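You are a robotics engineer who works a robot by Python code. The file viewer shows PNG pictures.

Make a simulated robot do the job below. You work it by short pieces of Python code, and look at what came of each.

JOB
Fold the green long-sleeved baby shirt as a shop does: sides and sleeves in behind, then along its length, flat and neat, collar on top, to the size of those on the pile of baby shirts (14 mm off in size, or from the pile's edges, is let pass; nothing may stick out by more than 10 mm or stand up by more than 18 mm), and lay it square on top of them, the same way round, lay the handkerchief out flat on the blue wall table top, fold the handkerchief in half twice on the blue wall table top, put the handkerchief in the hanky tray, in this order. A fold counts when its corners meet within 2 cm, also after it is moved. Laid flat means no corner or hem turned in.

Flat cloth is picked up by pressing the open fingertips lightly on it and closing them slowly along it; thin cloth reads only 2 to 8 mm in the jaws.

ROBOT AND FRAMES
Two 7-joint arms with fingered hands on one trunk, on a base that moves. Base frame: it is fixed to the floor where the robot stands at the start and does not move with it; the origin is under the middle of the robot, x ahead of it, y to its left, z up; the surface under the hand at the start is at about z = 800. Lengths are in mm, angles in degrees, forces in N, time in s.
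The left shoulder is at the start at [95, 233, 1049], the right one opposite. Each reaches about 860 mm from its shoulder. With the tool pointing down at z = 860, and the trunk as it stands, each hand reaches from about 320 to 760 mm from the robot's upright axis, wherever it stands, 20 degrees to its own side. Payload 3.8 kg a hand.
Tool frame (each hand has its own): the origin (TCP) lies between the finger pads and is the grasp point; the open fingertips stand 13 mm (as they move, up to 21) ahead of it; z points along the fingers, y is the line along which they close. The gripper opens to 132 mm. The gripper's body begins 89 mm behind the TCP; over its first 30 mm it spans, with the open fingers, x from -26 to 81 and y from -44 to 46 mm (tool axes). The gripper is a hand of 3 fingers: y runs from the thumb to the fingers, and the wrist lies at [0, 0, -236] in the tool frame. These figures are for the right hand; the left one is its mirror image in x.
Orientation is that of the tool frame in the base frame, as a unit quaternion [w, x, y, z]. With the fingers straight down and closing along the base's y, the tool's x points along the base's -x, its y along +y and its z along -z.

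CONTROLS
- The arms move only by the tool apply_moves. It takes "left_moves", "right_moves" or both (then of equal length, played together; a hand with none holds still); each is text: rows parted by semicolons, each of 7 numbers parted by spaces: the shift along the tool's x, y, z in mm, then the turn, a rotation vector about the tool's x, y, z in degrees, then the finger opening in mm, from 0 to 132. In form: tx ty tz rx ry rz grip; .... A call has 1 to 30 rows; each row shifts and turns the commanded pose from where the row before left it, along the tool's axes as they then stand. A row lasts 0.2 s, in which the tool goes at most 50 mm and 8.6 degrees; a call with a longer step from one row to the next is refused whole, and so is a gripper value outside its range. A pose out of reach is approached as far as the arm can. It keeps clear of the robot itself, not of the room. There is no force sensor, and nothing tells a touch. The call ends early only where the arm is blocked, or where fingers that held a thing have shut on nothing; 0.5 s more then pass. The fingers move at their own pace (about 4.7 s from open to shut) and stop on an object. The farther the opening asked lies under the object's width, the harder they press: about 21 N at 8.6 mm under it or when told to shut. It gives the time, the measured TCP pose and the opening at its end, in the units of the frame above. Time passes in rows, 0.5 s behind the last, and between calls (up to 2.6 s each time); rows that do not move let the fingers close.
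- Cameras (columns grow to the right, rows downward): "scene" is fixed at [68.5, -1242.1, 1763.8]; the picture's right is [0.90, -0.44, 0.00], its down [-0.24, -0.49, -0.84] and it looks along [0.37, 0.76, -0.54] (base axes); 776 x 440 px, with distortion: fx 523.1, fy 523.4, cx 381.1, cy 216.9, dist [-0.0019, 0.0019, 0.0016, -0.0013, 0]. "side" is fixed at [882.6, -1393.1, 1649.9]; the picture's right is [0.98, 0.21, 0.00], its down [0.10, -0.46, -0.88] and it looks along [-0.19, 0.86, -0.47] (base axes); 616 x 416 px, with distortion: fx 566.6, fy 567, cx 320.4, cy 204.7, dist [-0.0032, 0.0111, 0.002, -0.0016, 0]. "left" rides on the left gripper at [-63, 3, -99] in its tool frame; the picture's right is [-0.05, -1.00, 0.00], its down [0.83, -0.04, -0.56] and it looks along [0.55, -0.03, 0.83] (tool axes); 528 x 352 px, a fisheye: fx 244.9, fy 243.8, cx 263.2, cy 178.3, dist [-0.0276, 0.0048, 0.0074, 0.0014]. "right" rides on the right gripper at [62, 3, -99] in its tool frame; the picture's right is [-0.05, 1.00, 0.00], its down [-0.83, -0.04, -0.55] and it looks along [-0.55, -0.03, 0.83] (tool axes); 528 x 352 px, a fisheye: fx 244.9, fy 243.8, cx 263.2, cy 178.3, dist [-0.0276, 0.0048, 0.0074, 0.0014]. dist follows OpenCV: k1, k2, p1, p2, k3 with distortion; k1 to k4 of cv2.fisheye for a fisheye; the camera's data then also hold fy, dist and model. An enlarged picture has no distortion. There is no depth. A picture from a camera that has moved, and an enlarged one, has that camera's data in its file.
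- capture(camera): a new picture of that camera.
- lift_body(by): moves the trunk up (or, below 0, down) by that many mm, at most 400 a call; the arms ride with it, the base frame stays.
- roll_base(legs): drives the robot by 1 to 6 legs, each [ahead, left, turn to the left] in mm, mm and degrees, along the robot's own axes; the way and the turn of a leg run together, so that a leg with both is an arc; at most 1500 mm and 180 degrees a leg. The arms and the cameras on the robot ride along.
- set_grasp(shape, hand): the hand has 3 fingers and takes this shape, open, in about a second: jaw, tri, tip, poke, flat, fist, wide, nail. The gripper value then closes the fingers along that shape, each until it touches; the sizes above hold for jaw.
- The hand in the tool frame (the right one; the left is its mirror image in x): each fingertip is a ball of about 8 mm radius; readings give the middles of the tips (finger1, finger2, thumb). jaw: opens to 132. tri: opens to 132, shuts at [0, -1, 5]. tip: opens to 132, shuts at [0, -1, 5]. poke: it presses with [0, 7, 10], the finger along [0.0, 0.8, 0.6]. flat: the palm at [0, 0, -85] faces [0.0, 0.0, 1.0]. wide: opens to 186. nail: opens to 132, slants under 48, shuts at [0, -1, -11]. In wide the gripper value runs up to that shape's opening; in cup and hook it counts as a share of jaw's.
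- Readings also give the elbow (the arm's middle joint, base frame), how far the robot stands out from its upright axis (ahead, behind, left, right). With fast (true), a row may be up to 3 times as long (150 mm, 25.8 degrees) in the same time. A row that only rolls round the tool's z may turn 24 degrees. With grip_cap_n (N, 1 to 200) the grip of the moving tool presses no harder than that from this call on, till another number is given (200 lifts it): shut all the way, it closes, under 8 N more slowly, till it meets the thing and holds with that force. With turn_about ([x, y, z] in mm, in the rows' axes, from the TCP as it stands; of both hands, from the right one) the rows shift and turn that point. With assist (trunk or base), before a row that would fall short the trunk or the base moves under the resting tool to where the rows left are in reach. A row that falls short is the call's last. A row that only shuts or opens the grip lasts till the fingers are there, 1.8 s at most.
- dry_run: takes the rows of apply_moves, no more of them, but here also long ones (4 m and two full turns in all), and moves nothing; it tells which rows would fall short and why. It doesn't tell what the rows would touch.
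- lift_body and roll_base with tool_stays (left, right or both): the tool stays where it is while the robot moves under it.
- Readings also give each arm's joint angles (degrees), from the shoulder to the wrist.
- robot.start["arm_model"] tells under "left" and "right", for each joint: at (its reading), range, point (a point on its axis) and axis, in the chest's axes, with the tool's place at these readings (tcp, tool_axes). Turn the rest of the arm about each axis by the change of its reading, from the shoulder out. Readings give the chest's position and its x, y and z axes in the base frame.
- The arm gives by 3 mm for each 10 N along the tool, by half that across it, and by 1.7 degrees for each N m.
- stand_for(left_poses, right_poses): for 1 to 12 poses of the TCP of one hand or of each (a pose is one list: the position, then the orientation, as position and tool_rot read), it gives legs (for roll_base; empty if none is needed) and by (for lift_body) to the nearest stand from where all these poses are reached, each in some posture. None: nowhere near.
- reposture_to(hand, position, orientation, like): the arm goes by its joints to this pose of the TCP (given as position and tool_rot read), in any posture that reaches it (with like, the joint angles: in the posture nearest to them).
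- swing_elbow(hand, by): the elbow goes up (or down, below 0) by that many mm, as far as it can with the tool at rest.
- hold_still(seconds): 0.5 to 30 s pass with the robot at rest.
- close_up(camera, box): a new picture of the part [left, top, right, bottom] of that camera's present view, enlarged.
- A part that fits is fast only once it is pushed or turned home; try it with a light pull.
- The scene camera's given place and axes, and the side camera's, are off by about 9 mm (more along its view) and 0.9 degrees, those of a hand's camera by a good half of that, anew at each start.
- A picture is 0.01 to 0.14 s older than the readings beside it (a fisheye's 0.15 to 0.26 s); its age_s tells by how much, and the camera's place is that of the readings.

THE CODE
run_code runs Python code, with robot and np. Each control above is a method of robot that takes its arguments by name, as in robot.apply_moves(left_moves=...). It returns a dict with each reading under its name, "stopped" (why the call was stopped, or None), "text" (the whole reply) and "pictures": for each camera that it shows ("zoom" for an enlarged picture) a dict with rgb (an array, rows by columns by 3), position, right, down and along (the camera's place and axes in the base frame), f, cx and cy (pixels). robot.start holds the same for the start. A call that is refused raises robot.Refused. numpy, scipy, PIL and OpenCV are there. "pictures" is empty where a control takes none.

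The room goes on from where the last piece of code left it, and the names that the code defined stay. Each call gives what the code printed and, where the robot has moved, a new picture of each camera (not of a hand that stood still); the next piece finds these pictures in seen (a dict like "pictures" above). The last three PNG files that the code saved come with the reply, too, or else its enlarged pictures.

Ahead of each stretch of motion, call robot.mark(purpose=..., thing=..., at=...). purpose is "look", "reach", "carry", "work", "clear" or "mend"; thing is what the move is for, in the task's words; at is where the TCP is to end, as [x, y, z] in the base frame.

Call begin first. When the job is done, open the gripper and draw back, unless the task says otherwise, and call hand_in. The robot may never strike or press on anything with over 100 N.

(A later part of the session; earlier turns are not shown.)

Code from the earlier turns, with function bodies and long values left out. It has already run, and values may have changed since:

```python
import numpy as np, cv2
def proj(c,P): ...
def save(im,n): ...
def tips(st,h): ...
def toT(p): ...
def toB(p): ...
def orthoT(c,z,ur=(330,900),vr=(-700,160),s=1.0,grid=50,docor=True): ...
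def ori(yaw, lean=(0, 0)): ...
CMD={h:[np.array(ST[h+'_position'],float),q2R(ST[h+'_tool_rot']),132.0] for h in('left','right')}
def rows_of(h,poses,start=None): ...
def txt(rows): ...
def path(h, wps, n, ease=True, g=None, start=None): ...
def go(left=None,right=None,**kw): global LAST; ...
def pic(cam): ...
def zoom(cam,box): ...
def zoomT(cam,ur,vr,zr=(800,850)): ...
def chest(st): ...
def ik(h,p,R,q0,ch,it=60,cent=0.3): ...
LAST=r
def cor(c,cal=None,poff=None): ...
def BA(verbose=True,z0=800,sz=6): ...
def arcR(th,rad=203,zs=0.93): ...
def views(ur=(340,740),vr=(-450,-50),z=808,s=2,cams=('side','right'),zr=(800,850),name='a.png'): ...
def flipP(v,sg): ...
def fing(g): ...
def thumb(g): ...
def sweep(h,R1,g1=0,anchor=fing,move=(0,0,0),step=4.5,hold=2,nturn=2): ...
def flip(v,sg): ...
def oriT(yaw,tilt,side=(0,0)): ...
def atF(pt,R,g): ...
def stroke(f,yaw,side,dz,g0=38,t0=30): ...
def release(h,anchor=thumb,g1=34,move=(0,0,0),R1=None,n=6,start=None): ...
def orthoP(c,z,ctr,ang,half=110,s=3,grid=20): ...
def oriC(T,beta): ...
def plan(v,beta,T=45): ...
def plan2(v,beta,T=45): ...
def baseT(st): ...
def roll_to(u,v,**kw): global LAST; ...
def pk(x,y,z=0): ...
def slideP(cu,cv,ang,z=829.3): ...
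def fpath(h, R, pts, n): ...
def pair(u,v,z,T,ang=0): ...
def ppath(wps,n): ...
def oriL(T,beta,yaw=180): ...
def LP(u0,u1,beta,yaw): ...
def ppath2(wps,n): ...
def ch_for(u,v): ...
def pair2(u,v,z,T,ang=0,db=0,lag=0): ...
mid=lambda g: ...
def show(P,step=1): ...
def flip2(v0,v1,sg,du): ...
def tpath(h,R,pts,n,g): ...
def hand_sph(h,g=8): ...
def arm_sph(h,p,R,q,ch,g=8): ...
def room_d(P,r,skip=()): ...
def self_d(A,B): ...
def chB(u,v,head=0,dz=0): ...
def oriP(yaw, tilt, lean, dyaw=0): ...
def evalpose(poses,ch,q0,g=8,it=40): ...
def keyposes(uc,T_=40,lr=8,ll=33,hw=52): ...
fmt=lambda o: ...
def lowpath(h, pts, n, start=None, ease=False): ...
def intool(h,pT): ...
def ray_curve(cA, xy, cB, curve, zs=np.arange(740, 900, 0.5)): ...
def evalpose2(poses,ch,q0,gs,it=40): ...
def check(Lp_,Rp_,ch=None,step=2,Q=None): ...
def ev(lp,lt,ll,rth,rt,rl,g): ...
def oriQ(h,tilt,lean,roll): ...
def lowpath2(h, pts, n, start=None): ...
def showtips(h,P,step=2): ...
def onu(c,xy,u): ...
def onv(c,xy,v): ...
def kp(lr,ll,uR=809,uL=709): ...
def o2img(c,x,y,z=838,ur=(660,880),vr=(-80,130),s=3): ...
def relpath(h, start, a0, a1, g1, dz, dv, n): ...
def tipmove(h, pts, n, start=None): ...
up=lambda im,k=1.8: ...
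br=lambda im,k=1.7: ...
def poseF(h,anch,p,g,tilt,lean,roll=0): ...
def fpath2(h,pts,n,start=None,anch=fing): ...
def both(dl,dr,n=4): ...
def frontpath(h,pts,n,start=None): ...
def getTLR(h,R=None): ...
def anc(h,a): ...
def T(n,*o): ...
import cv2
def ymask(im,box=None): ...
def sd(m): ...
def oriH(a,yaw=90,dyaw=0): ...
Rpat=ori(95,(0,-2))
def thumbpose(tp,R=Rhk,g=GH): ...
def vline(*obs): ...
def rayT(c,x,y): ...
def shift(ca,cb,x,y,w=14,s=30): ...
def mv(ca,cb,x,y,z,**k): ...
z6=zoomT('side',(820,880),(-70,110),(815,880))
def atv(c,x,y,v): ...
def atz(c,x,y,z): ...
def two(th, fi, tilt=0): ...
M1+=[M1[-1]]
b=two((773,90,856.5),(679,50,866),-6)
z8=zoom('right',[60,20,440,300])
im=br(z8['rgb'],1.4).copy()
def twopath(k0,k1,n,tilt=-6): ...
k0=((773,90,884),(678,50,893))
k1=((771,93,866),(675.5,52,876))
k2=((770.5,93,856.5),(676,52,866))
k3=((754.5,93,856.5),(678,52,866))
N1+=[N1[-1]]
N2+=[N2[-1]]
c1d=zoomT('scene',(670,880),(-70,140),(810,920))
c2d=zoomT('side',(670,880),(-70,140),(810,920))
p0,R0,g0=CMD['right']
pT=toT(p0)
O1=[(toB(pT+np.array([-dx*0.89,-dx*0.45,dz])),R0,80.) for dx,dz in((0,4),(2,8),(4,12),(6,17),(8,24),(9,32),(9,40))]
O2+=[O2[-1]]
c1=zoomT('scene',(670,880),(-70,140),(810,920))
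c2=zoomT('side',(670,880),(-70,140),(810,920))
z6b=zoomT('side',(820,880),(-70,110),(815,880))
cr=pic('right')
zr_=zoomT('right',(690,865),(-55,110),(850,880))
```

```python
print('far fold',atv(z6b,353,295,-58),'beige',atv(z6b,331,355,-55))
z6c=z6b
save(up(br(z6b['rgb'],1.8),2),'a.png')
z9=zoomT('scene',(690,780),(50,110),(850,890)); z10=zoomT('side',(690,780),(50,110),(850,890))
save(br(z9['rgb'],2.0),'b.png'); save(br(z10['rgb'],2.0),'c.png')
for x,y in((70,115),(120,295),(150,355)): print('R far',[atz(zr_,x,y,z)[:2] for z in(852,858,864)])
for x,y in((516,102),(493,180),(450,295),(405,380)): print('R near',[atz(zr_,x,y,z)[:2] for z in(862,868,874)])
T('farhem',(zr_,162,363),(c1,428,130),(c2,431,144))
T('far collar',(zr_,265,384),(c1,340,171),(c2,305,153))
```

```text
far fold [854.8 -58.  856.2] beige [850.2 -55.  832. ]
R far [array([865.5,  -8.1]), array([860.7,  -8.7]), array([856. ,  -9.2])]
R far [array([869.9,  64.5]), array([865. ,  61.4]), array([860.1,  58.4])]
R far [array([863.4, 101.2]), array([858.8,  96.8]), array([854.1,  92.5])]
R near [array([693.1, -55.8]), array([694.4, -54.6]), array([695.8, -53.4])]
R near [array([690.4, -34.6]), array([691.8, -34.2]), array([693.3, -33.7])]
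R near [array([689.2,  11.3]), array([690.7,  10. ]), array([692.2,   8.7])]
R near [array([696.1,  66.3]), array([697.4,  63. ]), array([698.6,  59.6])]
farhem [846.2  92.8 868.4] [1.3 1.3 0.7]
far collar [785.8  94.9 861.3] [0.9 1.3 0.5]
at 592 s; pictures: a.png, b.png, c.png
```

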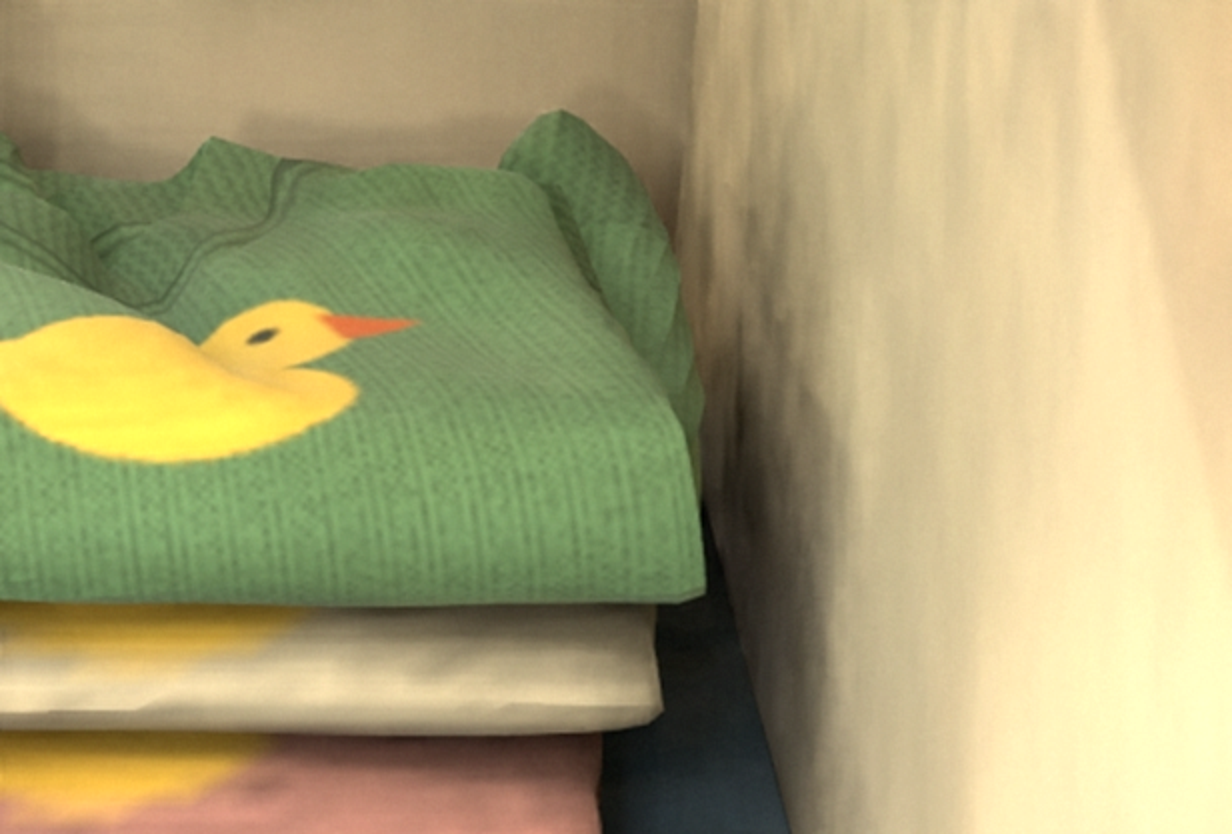

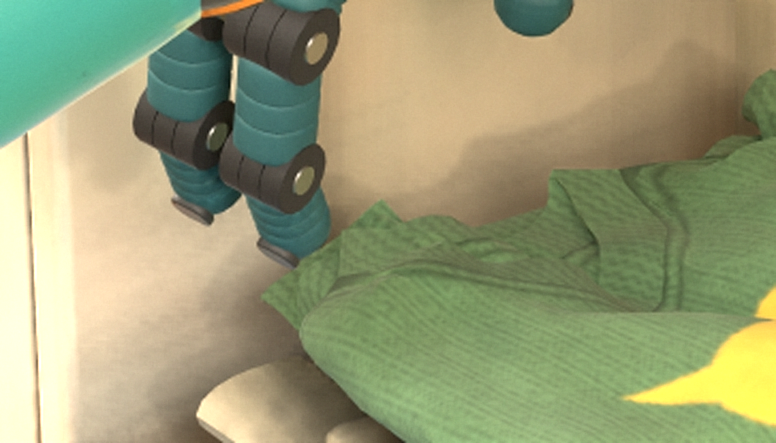

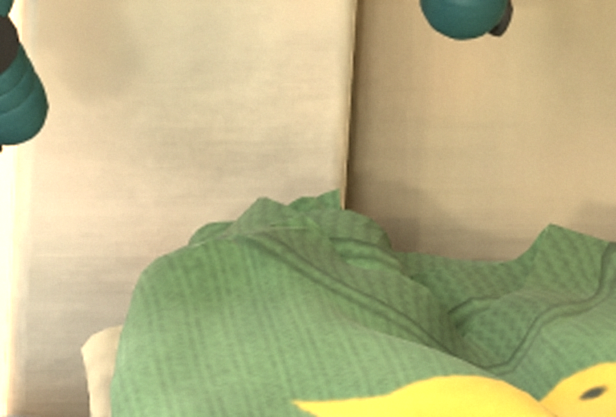

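```python
T('hem bunch',(zr_,328,409),(z9,383,200),(z10,338,190))
T('near collar tip',(zr_,354.5,406),(z9,345,232),(z10,262,198))
T('hem near corner',(zr_,374,409),(z9,262,296),(z10,190,240))
T('shoulder seam',(zr_,377,388),(z9,335,290),(z10,228,238))
print('green far max',[atz(z6b,352,200,z) for z in(846,852,858)],[atz(z6b,340,135,z) for z in(852,858,864)],[atz(z6b,318,85,z) for z in(858,864)])
save(br(orthoT(cr,862,(660,890),(-60,130),4),1.4),'b.png')
```

```text
hem bunch [742.1  98.3 867.1] [1.7 1.3 0.4]
near collar tip [725.4  88.9 869.2] [2.  1.5 0.6]
hem near corner [710.7  99.7 853.3] [2.  1.5 1.7]
shoulder seam [715.1  74.9 865.3] [2.5 1.7 3.6]
green far max [array([865.9,  28.5, 846. ]), array([864.,  17., 852.]), array([862. ,   5.4, 858. ])] [array([865.7,  65.7, 852. ]), array([863.8,  53.7, 858. ]), array([861.8,  41.8, 864. ])] [array([860.7,  92.4, 858. ]), array([858.8,  80.2, 864. ])]
at 592 s; pictures: b.png
```

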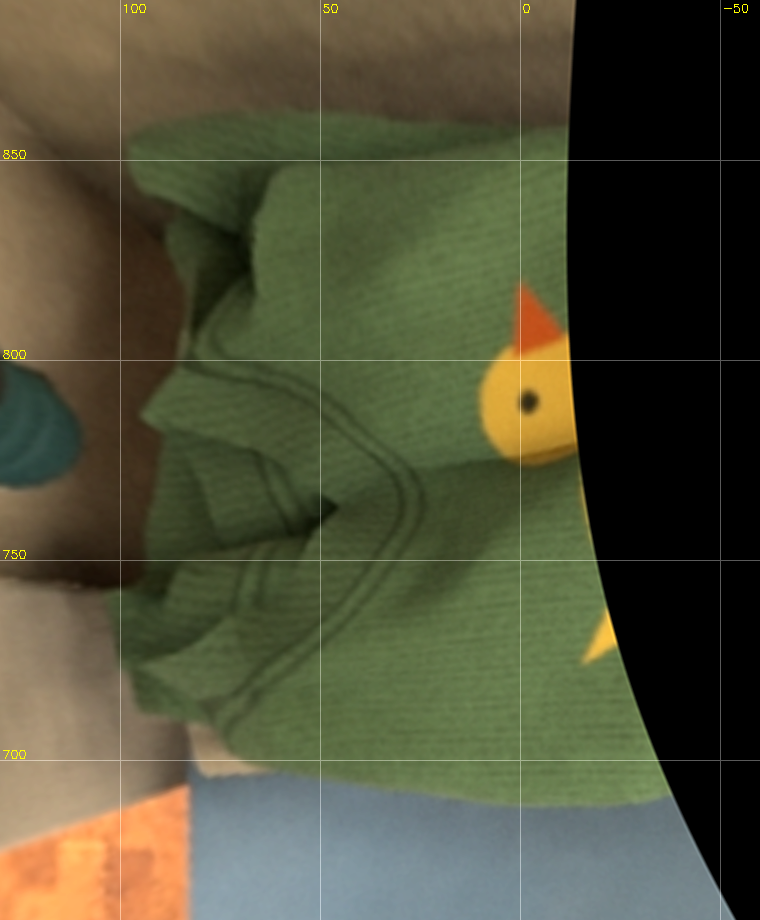

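```python
Q1=path('right',[((755,25,918),ori(99,(0,-4))),((775,12,898),Rpat)],8,g=84)
Q2=path('right',[((775,12,873),Rpat)],6,start=Q1[-1]); Q2+=[Q2[-1]]
showtips('right',Q1+Q2,5); check([tuple(CMD['left'])],Q1+Q2,step=5)
robot.mark(purpose='work',thing='green baby shirt: pat it and centre it on the pile',at=[float(x) for x in toB((768,15,873))])
go(right=Q1+Q2,grip_cap_n=12); print(toT(tips(LAST,'right')))
c1e=zoomT('scene',(670,880),(-70,140),(810,920)); c2e=zoomT('side',(670,880),(-70,140),(810,920))
save(c1e['rgb'],'b.png'); save(c2e['rgb'],'c.png')
```

```text
[672.  22. 921.] [665.  45. 924.] [765.  63. 928.] 84
[717.   1. 904.] [714.  24. 905.] [816.  25. 906.] 84
[726.  -4. 880.] [724.  20. 881.] [826.  17. 881.] 84
[726.  -4. 867.] [724.  20. 868.] [826.  17. 869.] 84
4 {'left': (0.0, 16, 'casing', 77), 'right': (0.0, 29, 'back', 44), 'self': 168} [141, 72, -80, 128, -83, 88, 38] [137, 38, -98, 54, -61, 86, 32]
9 {'left': (0.0, 16, 'casing', 77), 'right': (0.0, 29, 'back', 25), 'self': 191} [140, 72, -78, 128, -83, 89, 38] [134, 35, -98, 47, -64, 86, 32]
14 {'left': (0.0, 16, 'casing', 77), 'right': (0.0, 30, 'pile', 11), 'self': 196} [139, 72, -77, 128, -83, 89, 38] [132, 35, -97, 48, -66, 85, 33]
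t 595.5
right T [776.4  12.3 875. ] err [1.4 0.3 2. ] rot err 0.4 w 82.8 tips [[11.9, 50.3, 4.9], [-11.8, 50.3, 4.5], [-0.3, -51.3, 4.3]] tipz [869.5 870.8 870.8] q [133.7, 34.3, -102.4, 46.9, -60.6, 83.6, 30.8]
[[727.4  -4.1 869.5]
 [725.2  19.5 870.8]
 [827.5  17.5 870.8]]
at 596 s; pictures: scene, right, side, b.png, c.png
```

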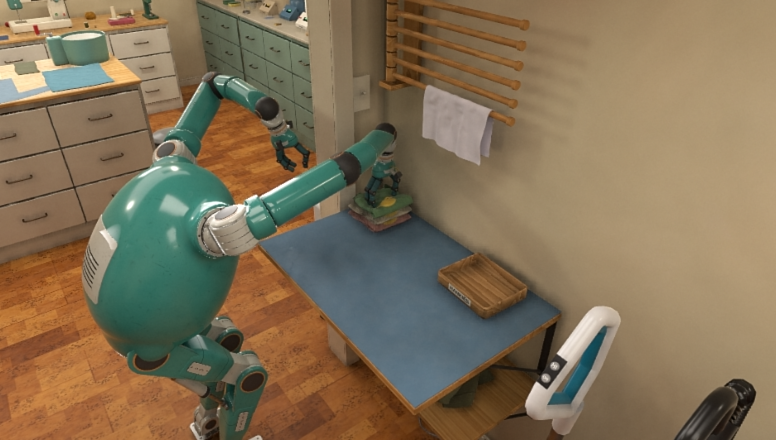

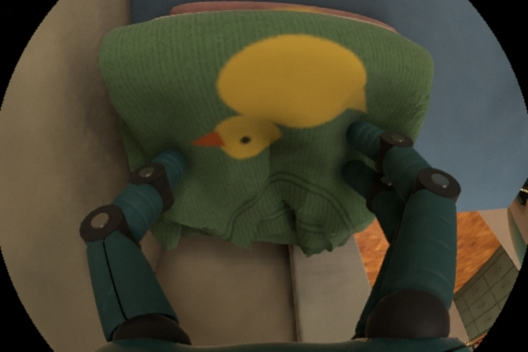

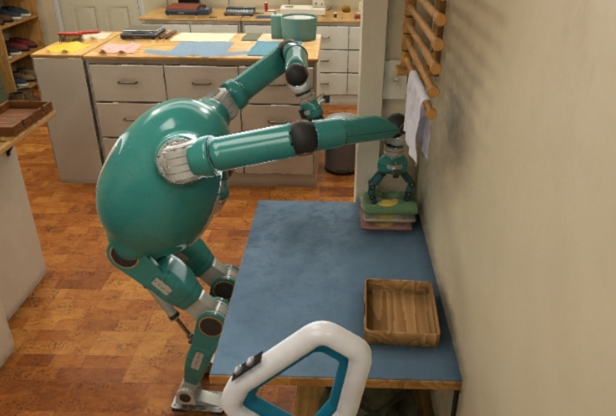

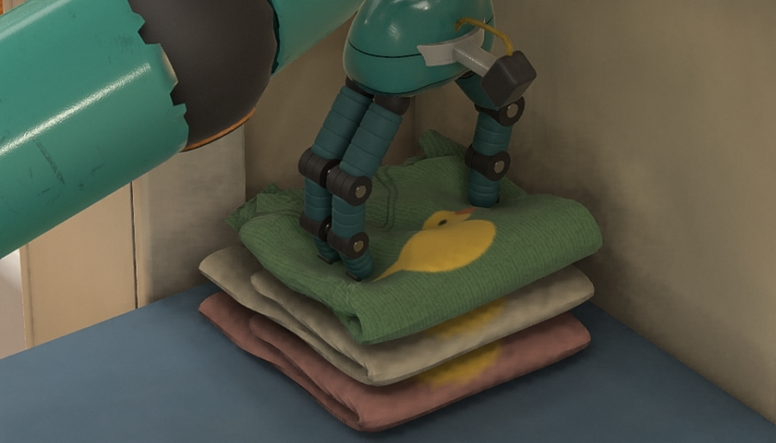

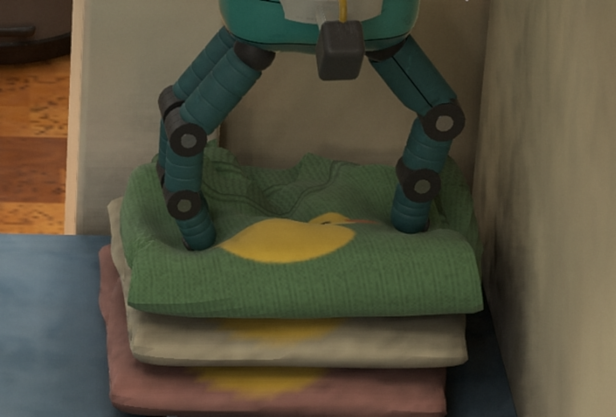

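```python
Q3=path('right',[((775,12,870.5),Rpat)],1,ease=False); Q3+=path('right',[((767,14.5,870.5),Rpat)],5,start=Q3[-1],ease=False); Q3+=[Q3[-1]]
go(right=Q3,grip_cap_n=12); print(toT(tips(LAST,'right')))
c1f=zoomT('scene',(670,880),(-70,140),(810,920)); c2f=zoomT('side',(670,880),(-70,140),(810,920))
save(c1f['rgb'],'b.png'); save(c2f['rgb'],'c.png')
for nm,(x,y,z) in {'beige corner':(372,376,830),'beige near end':(208,268,832),'pink corner':(360,420,806),'green near fold':(362,330,858),'green far fold':(592,240,860),'far hem':(428,140,868),'near hem':(236,220,853)}.items(): print(nm,mv(c1e,c1f,x,y,z,s=8 if y>400 else 18,w=12))
```

```text
t 600.0
right T [769.8  13.6 873.9] err [ 2.8 -0.9  3.4] rot err 0.4 w 83.5 tips [[11.9, 50.3, 4.9], [-11.8, 50.3, 4.5], [0.1, -52.3, 3.5]] tipz [868.4 869.7 870.5] q [134.1, 35.7, -102.5, 50.6, -60.9, 82.6, 32.8]
[[720.8  -2.7 868.4]
 [718.6  20.8 869.7]
 [821.8  18.5 870.5]]
beige corner (array([0., 0.]), 1.0)
beige near end (array([0., 0.]), 1.0)
pink corner (array([0., 0.]), 1.0)
green near fold (array([-2., -1.]), 0.92)
green far fold (array([2.8, 8.6]), 0.87)
far hem (array([-0.5,  0.3]), 0.94)
near hem (array([-1.5, -0.3]), 0.8)
at 600 s; pictures: scene, right, side, b.png, c.png
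```

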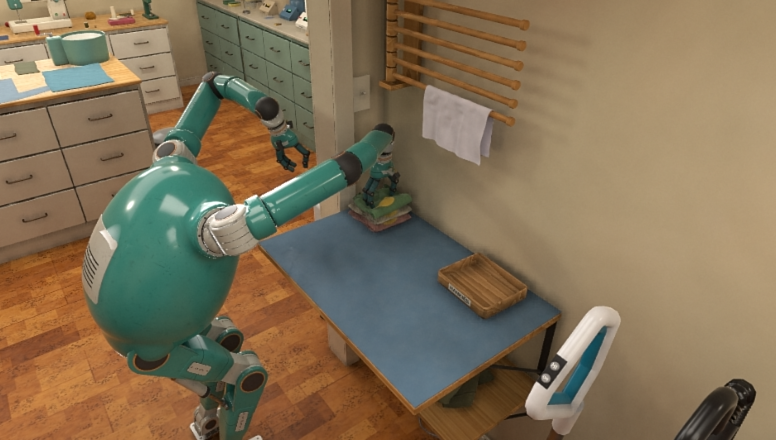

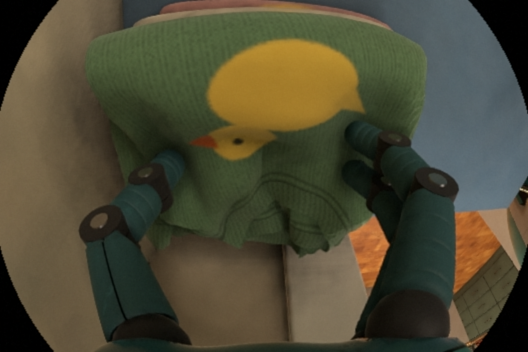

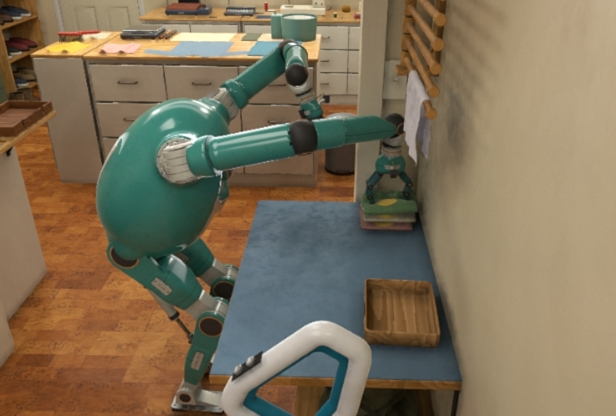

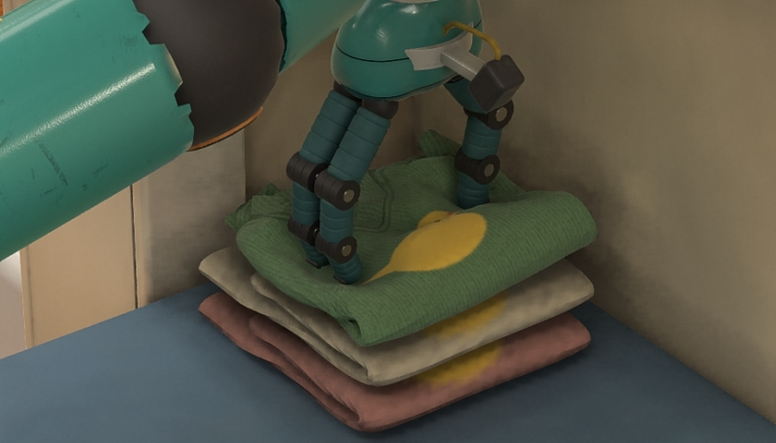

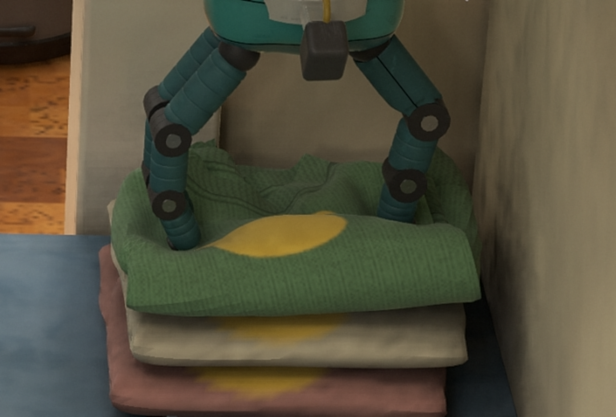

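```python
Rw=ori(92,(9,-3)); GW=132
def tp(P,R=None,g=GW): return thumbpose(P,Rw if R is None else R,g)
print(tp((854,35,863)))
U1=path('right',[((767,14.5,895),Rpat),(tp((850,28,905)),ori(93,(6,-3))),(tp((854,35,885)),Rw)],15,g=[84]*3+list(np.linspace(88,132,10))+[132]*2); U1+=[U1[-1]]
U2=path('right',[(tp((854,35,862)),Rw)],5,start=U1[-1])
showtips('right',U1+U2,3); check([tuple(CMD['left'])],U1+U2,step=3)
r=robot.dry_run(right_moves=txt(rows_of('right',U1+U2))); print(r['text'])
```

```text
[780.6  31.9 878.7]
[718.  -2. 867.] [716.  22. 868.] [818.  19. 869.] 84
[716.  -2. 884.] [714.  22. 885.] [820.  19. 886.] 88
[711.   1. 906.] [709.  25. 907.] [830.  22. 902.] 103
[710.   9. 922.] [709.  33. 923.] [843.  29. 910.] 117
[706.  15. 913.] [705.  39. 914.] [853.  34. 893.] 132
[707.  17. 907.] [706.  41. 908.] [854.  35. 885.] 132
[707.  17. 892.] [706.  41. 894.] [854.  35. 871.] 132
[707.  17. 884.] [706.  41. 885.] [854.  35. 862.] 132
2 {'left': (0.0, 16, 'casing', 77), 'right': (0.0, 31, 'pile', 21), 'self': 187} [141, 72, -80, 128, -83, 88, 38] [134, 36, -99, 51, -63, 84, 34]
5 {'left': (0.0, 16, 'casing', 77), 'right': (0.0, 26, 'back', 27), 'self': 179} [140, 72, -78, 128, -83, 89, 38] [134, 35, -97, 46, -63, 89, 33]
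8 {'left': (0.0, 16, 'casing', 77), 'right': (0.0, 18, 'back', 14), 'self': 171} [139, 72, -77, 128, -83, 89, 38] [134, 26, -97, 27, -61, 97, 25]
11 {'left': (0.0, 16, 'casing', 77), 'right': (10.8, 14, 'back', 3), 'self': 168} [139, 72, -77, 128, -83, 90, 39] [133, 22, -95, 19, -62, 101, 23]
14 {'left': (0.0, 16, 'casing', 77), 'right': (15.3, 2, 'back', 0), 'self': 152} [138, 71, -76, 128, -83, 90, 39] [131, 14, -95, 4, -63, 104, 17]
17 {'left': (0.0, 16, 'casing', 77), 'right': (14.7, 15, 'back', 0), 'self': 170} [138, 71, -76, 128, -83, 90, 39] [131, 21, -93, 19, -63, 100, 24]
20 {'left': (0.0, 16, 'casing', 77), 'right': (12.7, 2, 'back', 0), 'self': 147} [138, 71, -76, 128, -83, 90, 39] [129, 14, -93, 4, -65, 103, 16]
right hand would fall short: row 11, 12, 13 (row 11: the arm is stretched; short by 4.0 mm and 1.0 degrees; no clear posture reaches the last pose from here; it does with the base 100.0 mm ahead and 0.0 to the left; it does with the tool turned by [3.0, -15.0, -1.0] degrees about the base axes; with assist the robot looks for a place from which the rows are in reach)
right fingertips at the last pose, as now bent (base frame): [[716.0, 153.0, 880.0], [711.0, 176.0, 882.0], [811.0, 187.0, 867.0]]
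at 603 s; pictures: scene, side
```

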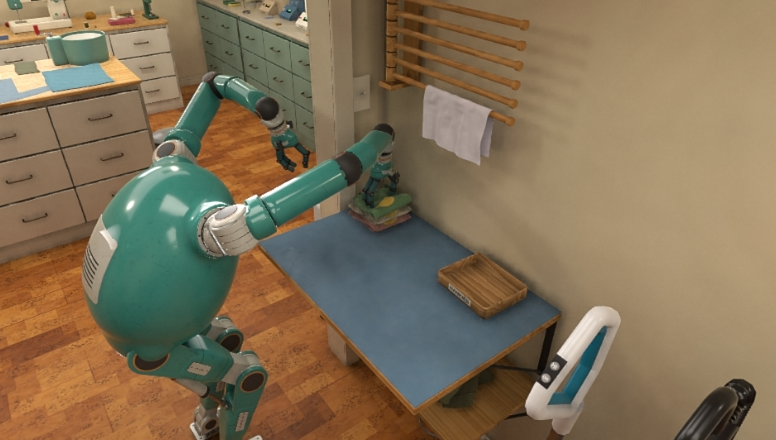

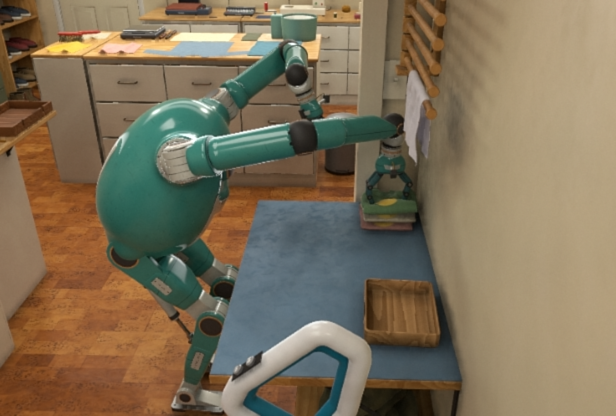

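```python
ch=chest(LAST); qR=LAST['right_joint angles']
for yaw in(55,62,70):
  for tilt in(-15,-20,-25):
    for lu in(-3,2):
      for g in(105,120):
        R=ori(yaw,(lu,tilt)); p=toB((854,35,862))-R@thumb(g)
        q,e,m,el=ik('right',p,R,qR,ch,it=40)
        P,r=arm_sph('right',p,R,q,ch,g); rd=room_d(P,r); f=P[[0,5]]
        if e<1 and f[:,2].min()>878 and rd['back']>=3: print(yaw,tilt,lu,g,round(q[3]),round(m),{k:round(rd[k]) for k in('back','leftwall','casing','hanky')},np.round(f).astype(int).tolist())
```

```text
55 -15 2 120 18 16 {'back': 4, 'leftwall': 15, 'casing': 3, 'hanky': 127} [[735, 101, 883], [749, 120, 888]]
55 -20 -3 120 45 41 {'back': 8, 'leftwall': 15, 'casing': 3, 'hanky': 100} [[734, 101, 879], [748, 120, 886]]
55 -20 2 120 27 25 {'back': 4, 'leftwall': 17, 'casing': 5, 'hanky': 105} [[735, 99, 889], [749, 118, 895]]
55 -25 -3 105 45 43 {'back': 5, 'leftwall': 26, 'casing': 17, 'hanky': 84} [[746, 91, 881], [760, 109, 890]]
55 -25 -3 120 48 42 {'back': 8, 'leftwall': 18, 'casing': 6, 'hanky': 86} [[734, 99, 884], [747, 117, 893]]
55 -25 2 120 33 31 {'back': 4, 'leftwall': 20, 'casing': 8, 'hanky': 87} [[735, 97, 894], [749, 115, 902]]
62 -15 2 120 29 27 {'back': 3, 'leftwall': 29, 'casing': 16, 'hanky': 115} [[727, 87, 880], [739, 107, 885]]
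62 -20 2 120 34 32 {'back': 3, 'leftwall': 31, 'casing': 18, 'hanky': 97} [[727, 85, 884], [739, 105, 891]]
62 -25 2 120 38 36 {'back': 3, 'leftwall': 33, 'casing': 20, 'hanky': 81} [[727, 83, 888], [739, 103, 897]]
70 -20 2 120 39 35 {'back': 3, 'leftwall': 49, 'casing': 34, 'hanky': 90} [[721, 68, 878], [729, 89, 885]]
70 -25 2 120 42 37 {'back': 3, 'leftwall': 50, 'casing': 36, 'hanky': 76} [[721, 67, 881], [729, 87, 890]]
at 603 s; pictures: none, as the robot has not moved
```

```python
Rw=ori(60,(-1,-25)); GW=118
tpw=lambda P: thumbpose(P,Rw,GW)
U1=path('right',[((767,14.5,895),Rpat),((780,42,915),ori(76,(0,-14))),(tpw((852,38,890)),Rw)],16,g=[84]*3+list(np.linspace(88,GW,9))+[GW]*4); U1+=[U1[-1]]
U2=path('right',[(tpw((854,38,862)),Rw)],5,start=U1[-1])
showtips('right',U1+U2,3); check([tuple(CMD['left'])],U1+U2,step=4)
r=robot.dry_run(right_moves=txt(rows_of('right',U1+U2))); print(r['text'][:200])
if 'every row' in r['text']:
    robot.mark(purpose='reach',thing='far side fold of the green baby shirt',at=[float(x) for x in U2[-1][0]])
    go(right=U1,grip_cap_n=12); print(toT(tips(LAST,'right')))
    cr=pic('right'); z8=zoom('right',[40,20,300,280]); im=br(z8['rgb'],1.6).copy()
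    for P,col in(((854,38,858),(255,0,0)),((840,38,858),(255,255,0))):
        x,y=proj(cor(z8),toB([P]))[0]; cv2.circle(im,(int(x),int(y)),3,col,-1)
    save(up(im,2),'a.png'); z6c=zoomT('side',(820,880),(-70,110),(815,880)); save(up(br(z6c['rgb'],1.8),2),'b.png')
    c1=zoomT('scene',(670,880),(-70,140),(810,920)); save(c1['rgb'],'c.png')
```

```text
[718.  -2. 870.] [716.  22. 870.] [818.  19. 871.] 84
[716.   2. 895.] [715.  26. 896.] [820.  18. 896.] 88
[715.  26. 907.] [718.  49. 911.] [832.  23. 906.] 99
[717.  53. 912.] [724.  75. 918.] [843.  29. 906.] 110
[723.  79. 913.] [733.  99. 921.] [851.  34. 897.] 118
[729.  91. 911.] [741. 109. 920.] [852.  38. 890.] 118
[729.  91. 901.] [741. 109. 910.] [853.  38. 879.] 118
[731.  91. 883.] [743. 109. 892.] [854.  38. 862.] 118
[731.  91. 883.] [743. 109. 892.] [854.  38. 862.] 118
3 {'left': (0.0, 16, 'casing', 77), 'right': (0.0, 30, 'back', 31), 'self': 179} [141, 72, -80, 128, -83, 88, 38] [135, 37, -99, 50, -62, 85, 36]
7 {'left': (0.0, 16, 'casing', 77), 'right': (0.0, 30, 'back', 18), 'self': 159} [140, 72, -78, 128, -83, 89, 38] [133, 36, -94, 46, -59, 85, 45]
11 {'left': (0.0, 16, 'casing', 77), 'right': (0.0, 34, 'back', 9), 'self': 149} [139, 72, -77, 128, -83, 89, 38] [131, 37, -91, 44, -56, 81, 55]
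15 {'left': (0.0, 16, 'casing', 77), 'right': (0.0, 38, 'back', 7), 'self': 151} [139, 72, -77, 128, -83, 90, 39] [128, 37, -88, 44, -54, 77, 61]
19 {'left': (0.0, 16, 'casing', 77), 'right': (0.0, 39, 'back', 6), 'self': 156} [138, 71, -76, 128, -83, 90, 39] [126, 37, -87, 44, -56, 76, 61]
21 {'left': (0.0, 16, 'casing', 77), 'right': (0.0, 40, 'pile', 5), 'self': 159} [138, 71, -76, 128, -83, 90, 39] [125, 37, -86, 45, -57, 75, 61]
every row is in reach
right fingertips at the last pose, as now bent (base frame): [[719.0, 218.0, 880.0], [727.0, 239.0, 890.0], [817.0, 199.0, 866.0]]
t 608.9
right T [793.9  66.7 907.3] err [ 1.  -0.6  0.1] rot err 0.2 w 116.9 tips [[12.0, 67.5, 4.6], [-11.8, 67.4, 5.1], [-0.5, -67.9, 4.2]] tipz [911.7 920.1 890.6] q [130.7, 37.1, -94.6, 43.9, -48.3, 75.2, 59.6]
[[729.5  90.1 911.7]
 [741.4 108.9 920.1]
 [853.2  37.7 890.6]]
at 609 s; pictures: scene, right, side, a.png, b.png, c.png
```

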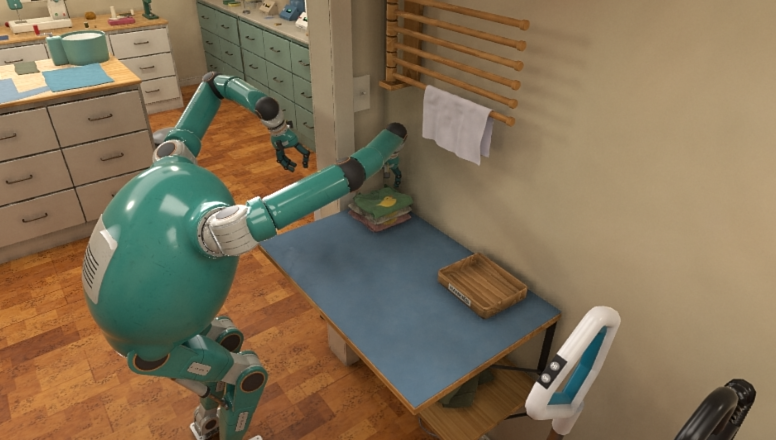

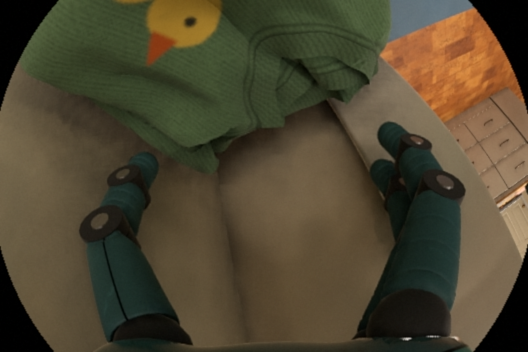

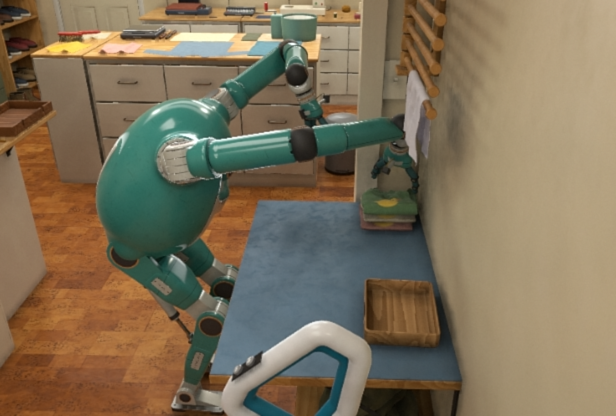

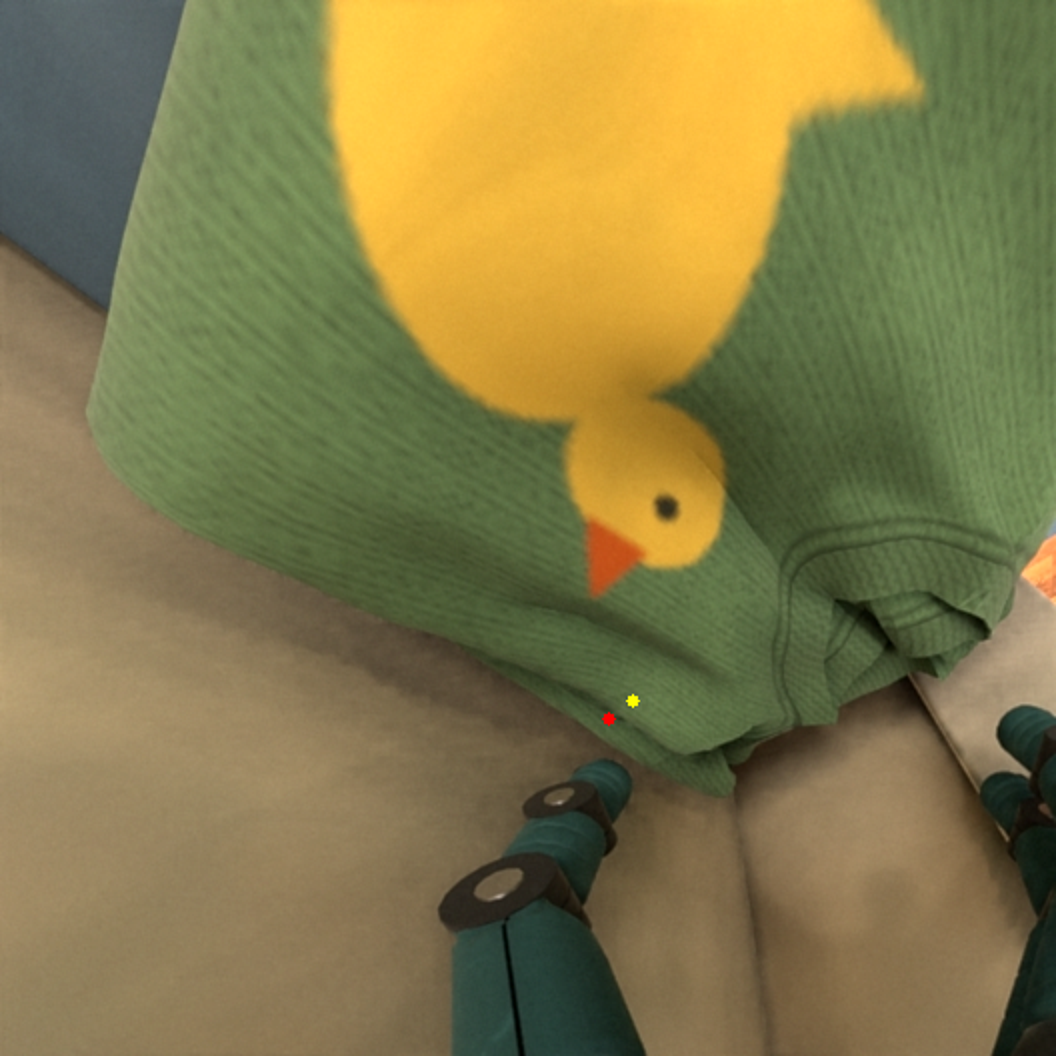

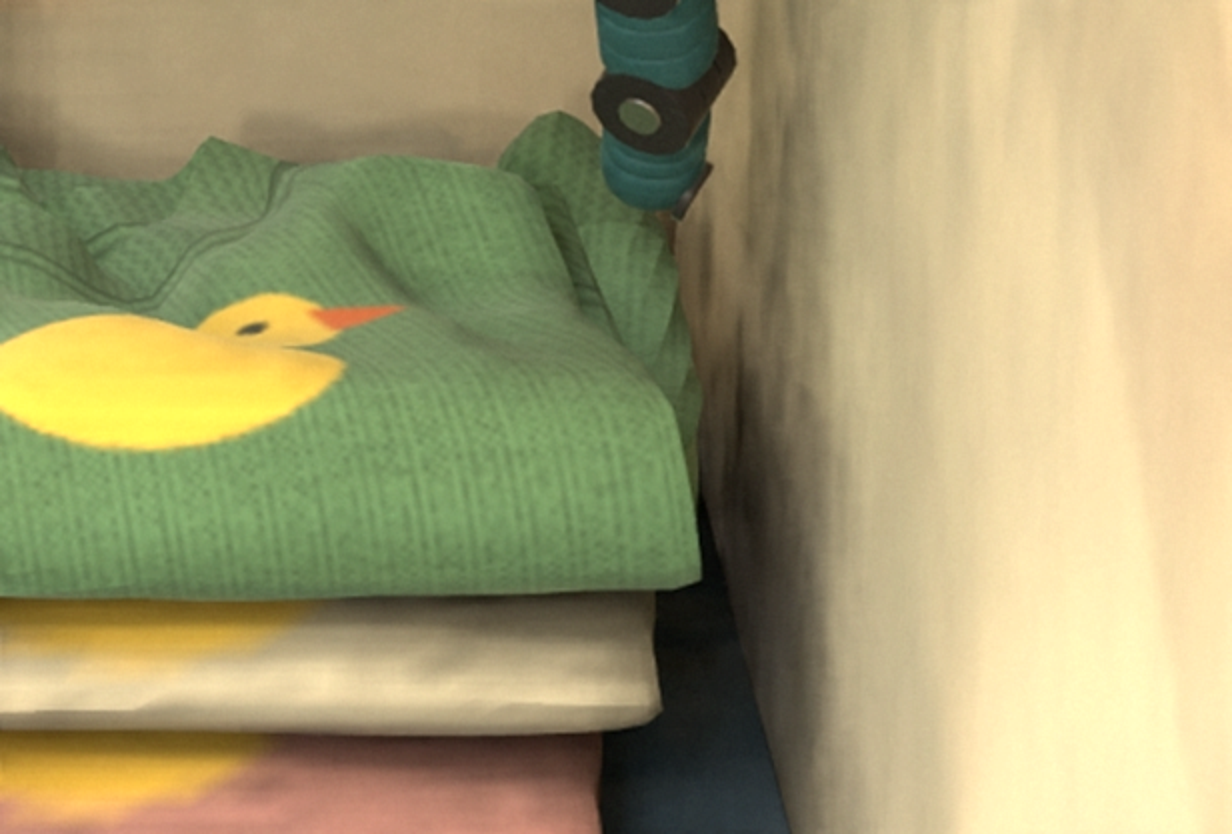

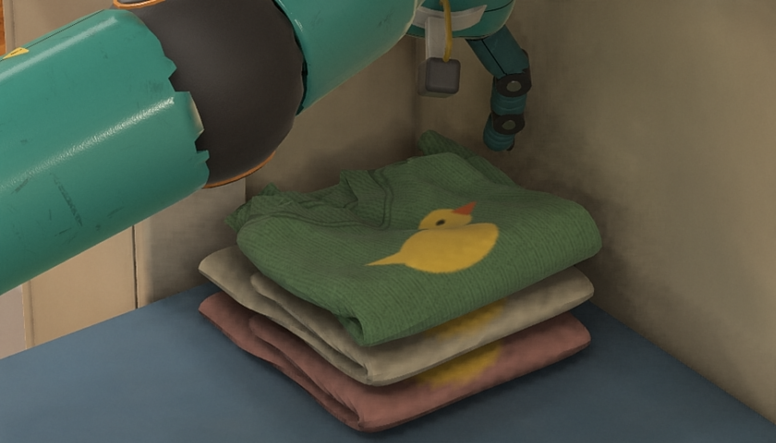

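```python
U2=path('right',[(tpw((857,36,875)),Rw),(tpw((857,35,860)),Rw)],6)
U3=path('right',[(tpw((850,35,860.5)),Rw),(tpw((841,35,862)),Rw)],7,start=U2[-1],ease=False); U3+=[U3[-1]]
robot.mark(purpose='work',thing='green baby shirt: roll its far side fold in',at=[float(x) for x in U3[-1][0]])
go(right=U2+U3,grip_cap_n=12); print(toT(tips(LAST,'right')))
z6d=zoomT('side',(820,880),(-70,110),(815,880)); save(up(br(z6d['rgb'],1.8),2),'b.png')
c1g=zoomT('scene',(670,880),(-70,140),(810,920)); save(c1g['rgb'],'c.png')
for nm,(x,y,z) in {'beige corner':(372,376,830),'beige near end':(208,268,832),'green near fold':(362,330,858),'far hem':(428,140,868),'near hem':(236,220,853)}.items(): print(nm,mv(c1,c1g,x,y,z,s=18,w=12))
```

```text
t 611.7
right T [783.   63.9 879.9] err [ 1.  -0.3  0.7] rot err 0.4 w 118.8 tips [[12.0, 67.5, 4.6], [-11.8, 67.4, 5.1], [-0.5, -67.9, 4.2]] tipz [884.1 892.6 863.3] q [129.8, 40.3, -97.6, 52.3, -47.8, 69.2, 61.4]
[[718.5  87.4 884.1]
 [730.4 106.2 892.6]
 [842.2  35.  863.3]]
beige corner (array([0., 0.]), 1.0)
beige near end (array([0., 0.]), 1.0)
green near fold (array([0., 0.]), 0.99)
far hem (array([1. , 5.1]), 0.55)
near hem (array([0., 0.]), 0.68)
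at 612 s; pictures: scene, right, side, b.png, c.png
```

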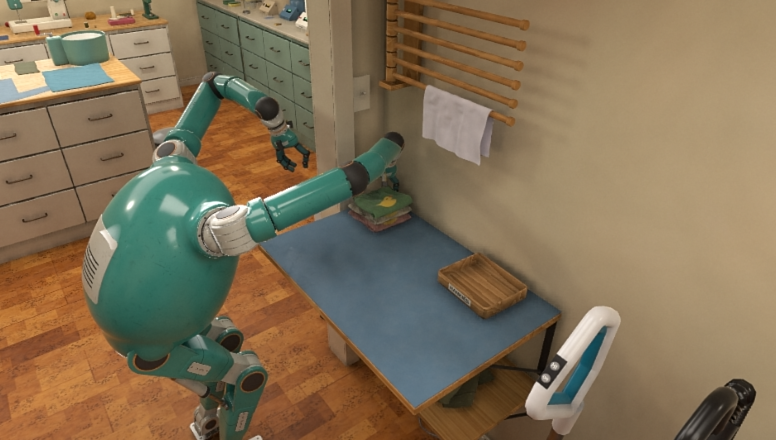

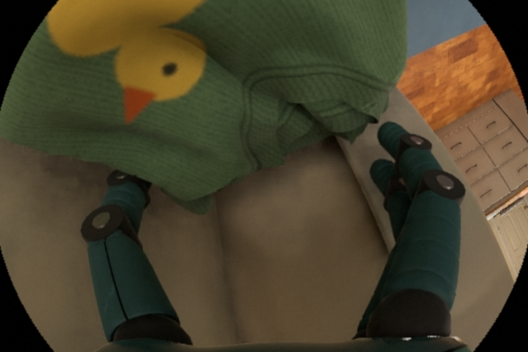

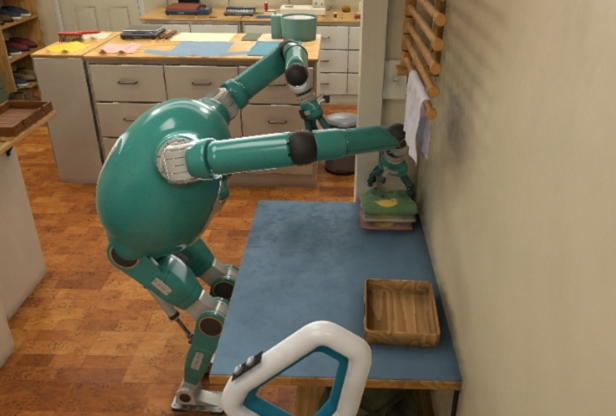

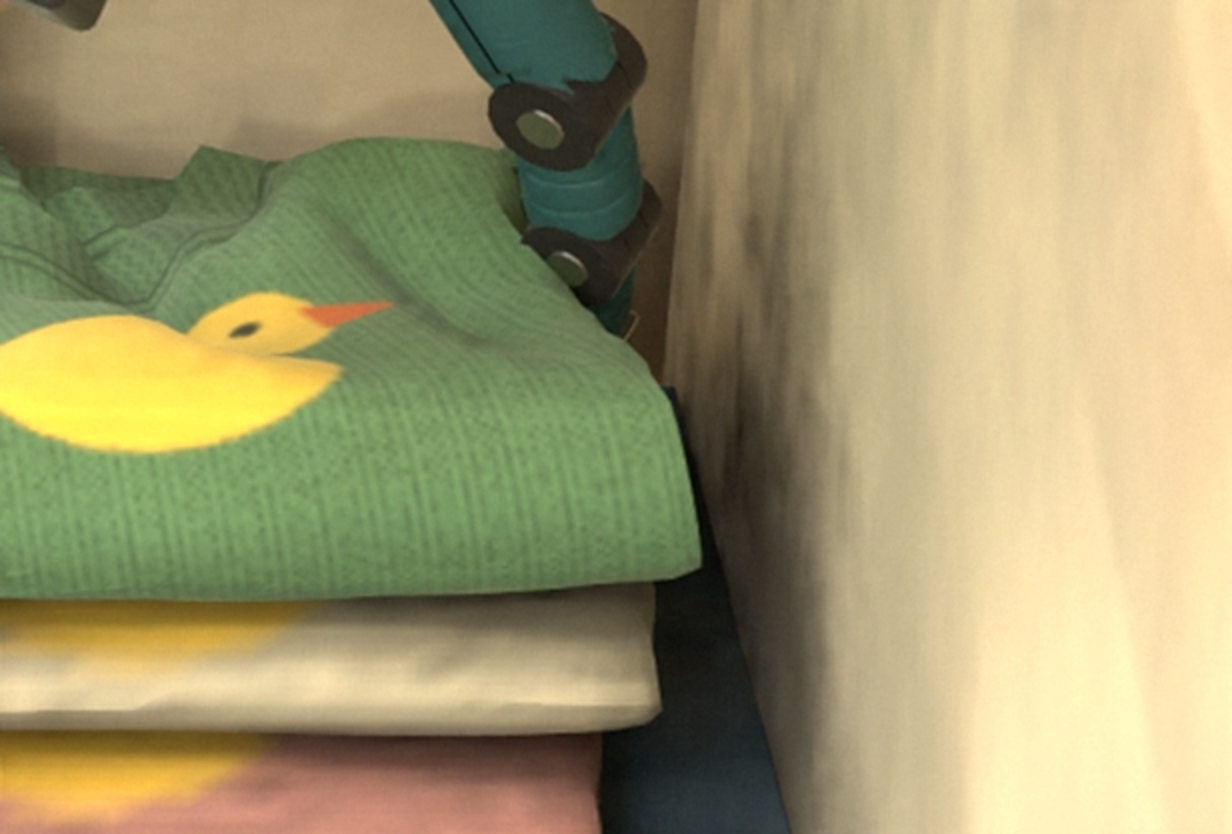

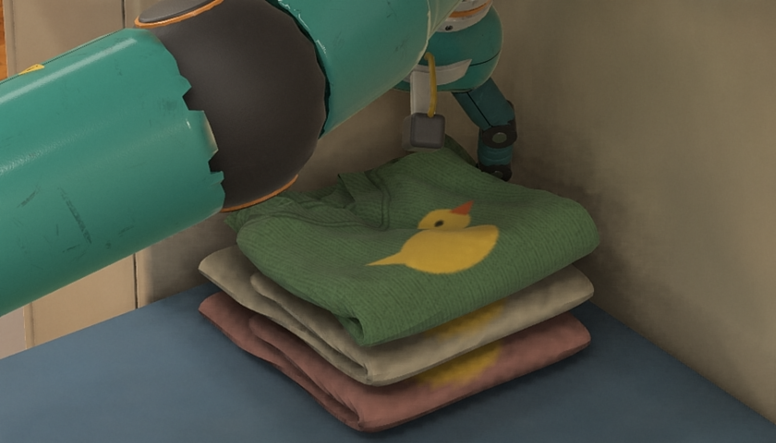

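```python
U4=path('right',[(tpw((852,35,866)),Rw),(tpw((854,35,885)),Rw),(tpw((848,33,905)),Rw),((778,35,922),ori(80,(0,-10))),((774,18,915),Rpat)],19,g=[GW]*8+list(np.linspace(GW,84,9))+[84]*2); U4+=[U4[-1]]
check([tuple(CMD['left'])],U4,step=4)
robot.mark(purpose='clear',thing='green baby shirt',at=[float(x) for x in U4[-1][0]])
go(right=U4,grip_cap_n=12); print(toT(tips(LAST,'right')))
c1=zoomT('scene',(670,880),(-70,140),(810,920)); c2=zoomT('side',(670,880),(-70,140),(810,920))
cr=pic('right'); zr_=zoomT('right',(690,860),(-60,105),(850,880))
save(up(br(zr_['rgb'],1.4),2),'a.png'); save(c1['rgb'],'b.png'); save(c2['rgb'],'c.png')
```

```text
3 {'left': (0.0, 16, 'casing', 77), 'right': (0.0, 39, 'back', 6), 'self': 153} [141, 72, -80, 128, -83, 88, 38] [130, 37, -94, 43, -49, 76, 59]
7 {'left': (0.0, 16, 'casing', 77), 'right': (0.0, 34, 'back', 11), 'self': 147} [140, 72, -78, 128, -83, 89, 38] [133, 37, -93, 44, -53, 81, 55]
11 {'left': (0.0, 16, 'casing', 77), 'right': (0.0, 29, 'back', 16), 'self': 156} [139, 72, -77, 128, -83, 89, 38] [134, 35, -94, 44, -59, 86, 46]
15 {'left': (0.0, 16, 'casing', 77), 'right': (0.0, 26, 'back', 23), 'self': 173} [139, 72, -77, 128, -83, 89, 39] [135, 34, -95, 43, -64, 89, 35]
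19 {'left': (0.0, 16, 'casing', 77), 'right': (0.0, 25, 'back', 26), 'self': 179} [138, 72, -76, 128, -83, 90, 39] [135, 34, -95, 44, -66, 90, 32]
t 616.5
right T [775.4  17.7 915. ] err [ 1.4 -0.3  0. ] rot err 0.2 w 83.0 tips [[11.9, 49.2, 4.6], [-11.9, 49.4, 5.2], [-0.1, -51.0, 5.3]] tipz [909.9 910.1 909.8] q [136.8, 33.3, -101.5, 43.6, -59.7, 87.9, 30.2]
[[727.4   1.8 909.9]
 [725.2  25.5 910.1]
 [826.2  22.4 909.8]]
at 617 s; pictures: scene, right, side, a.png, b.png, c.png
```

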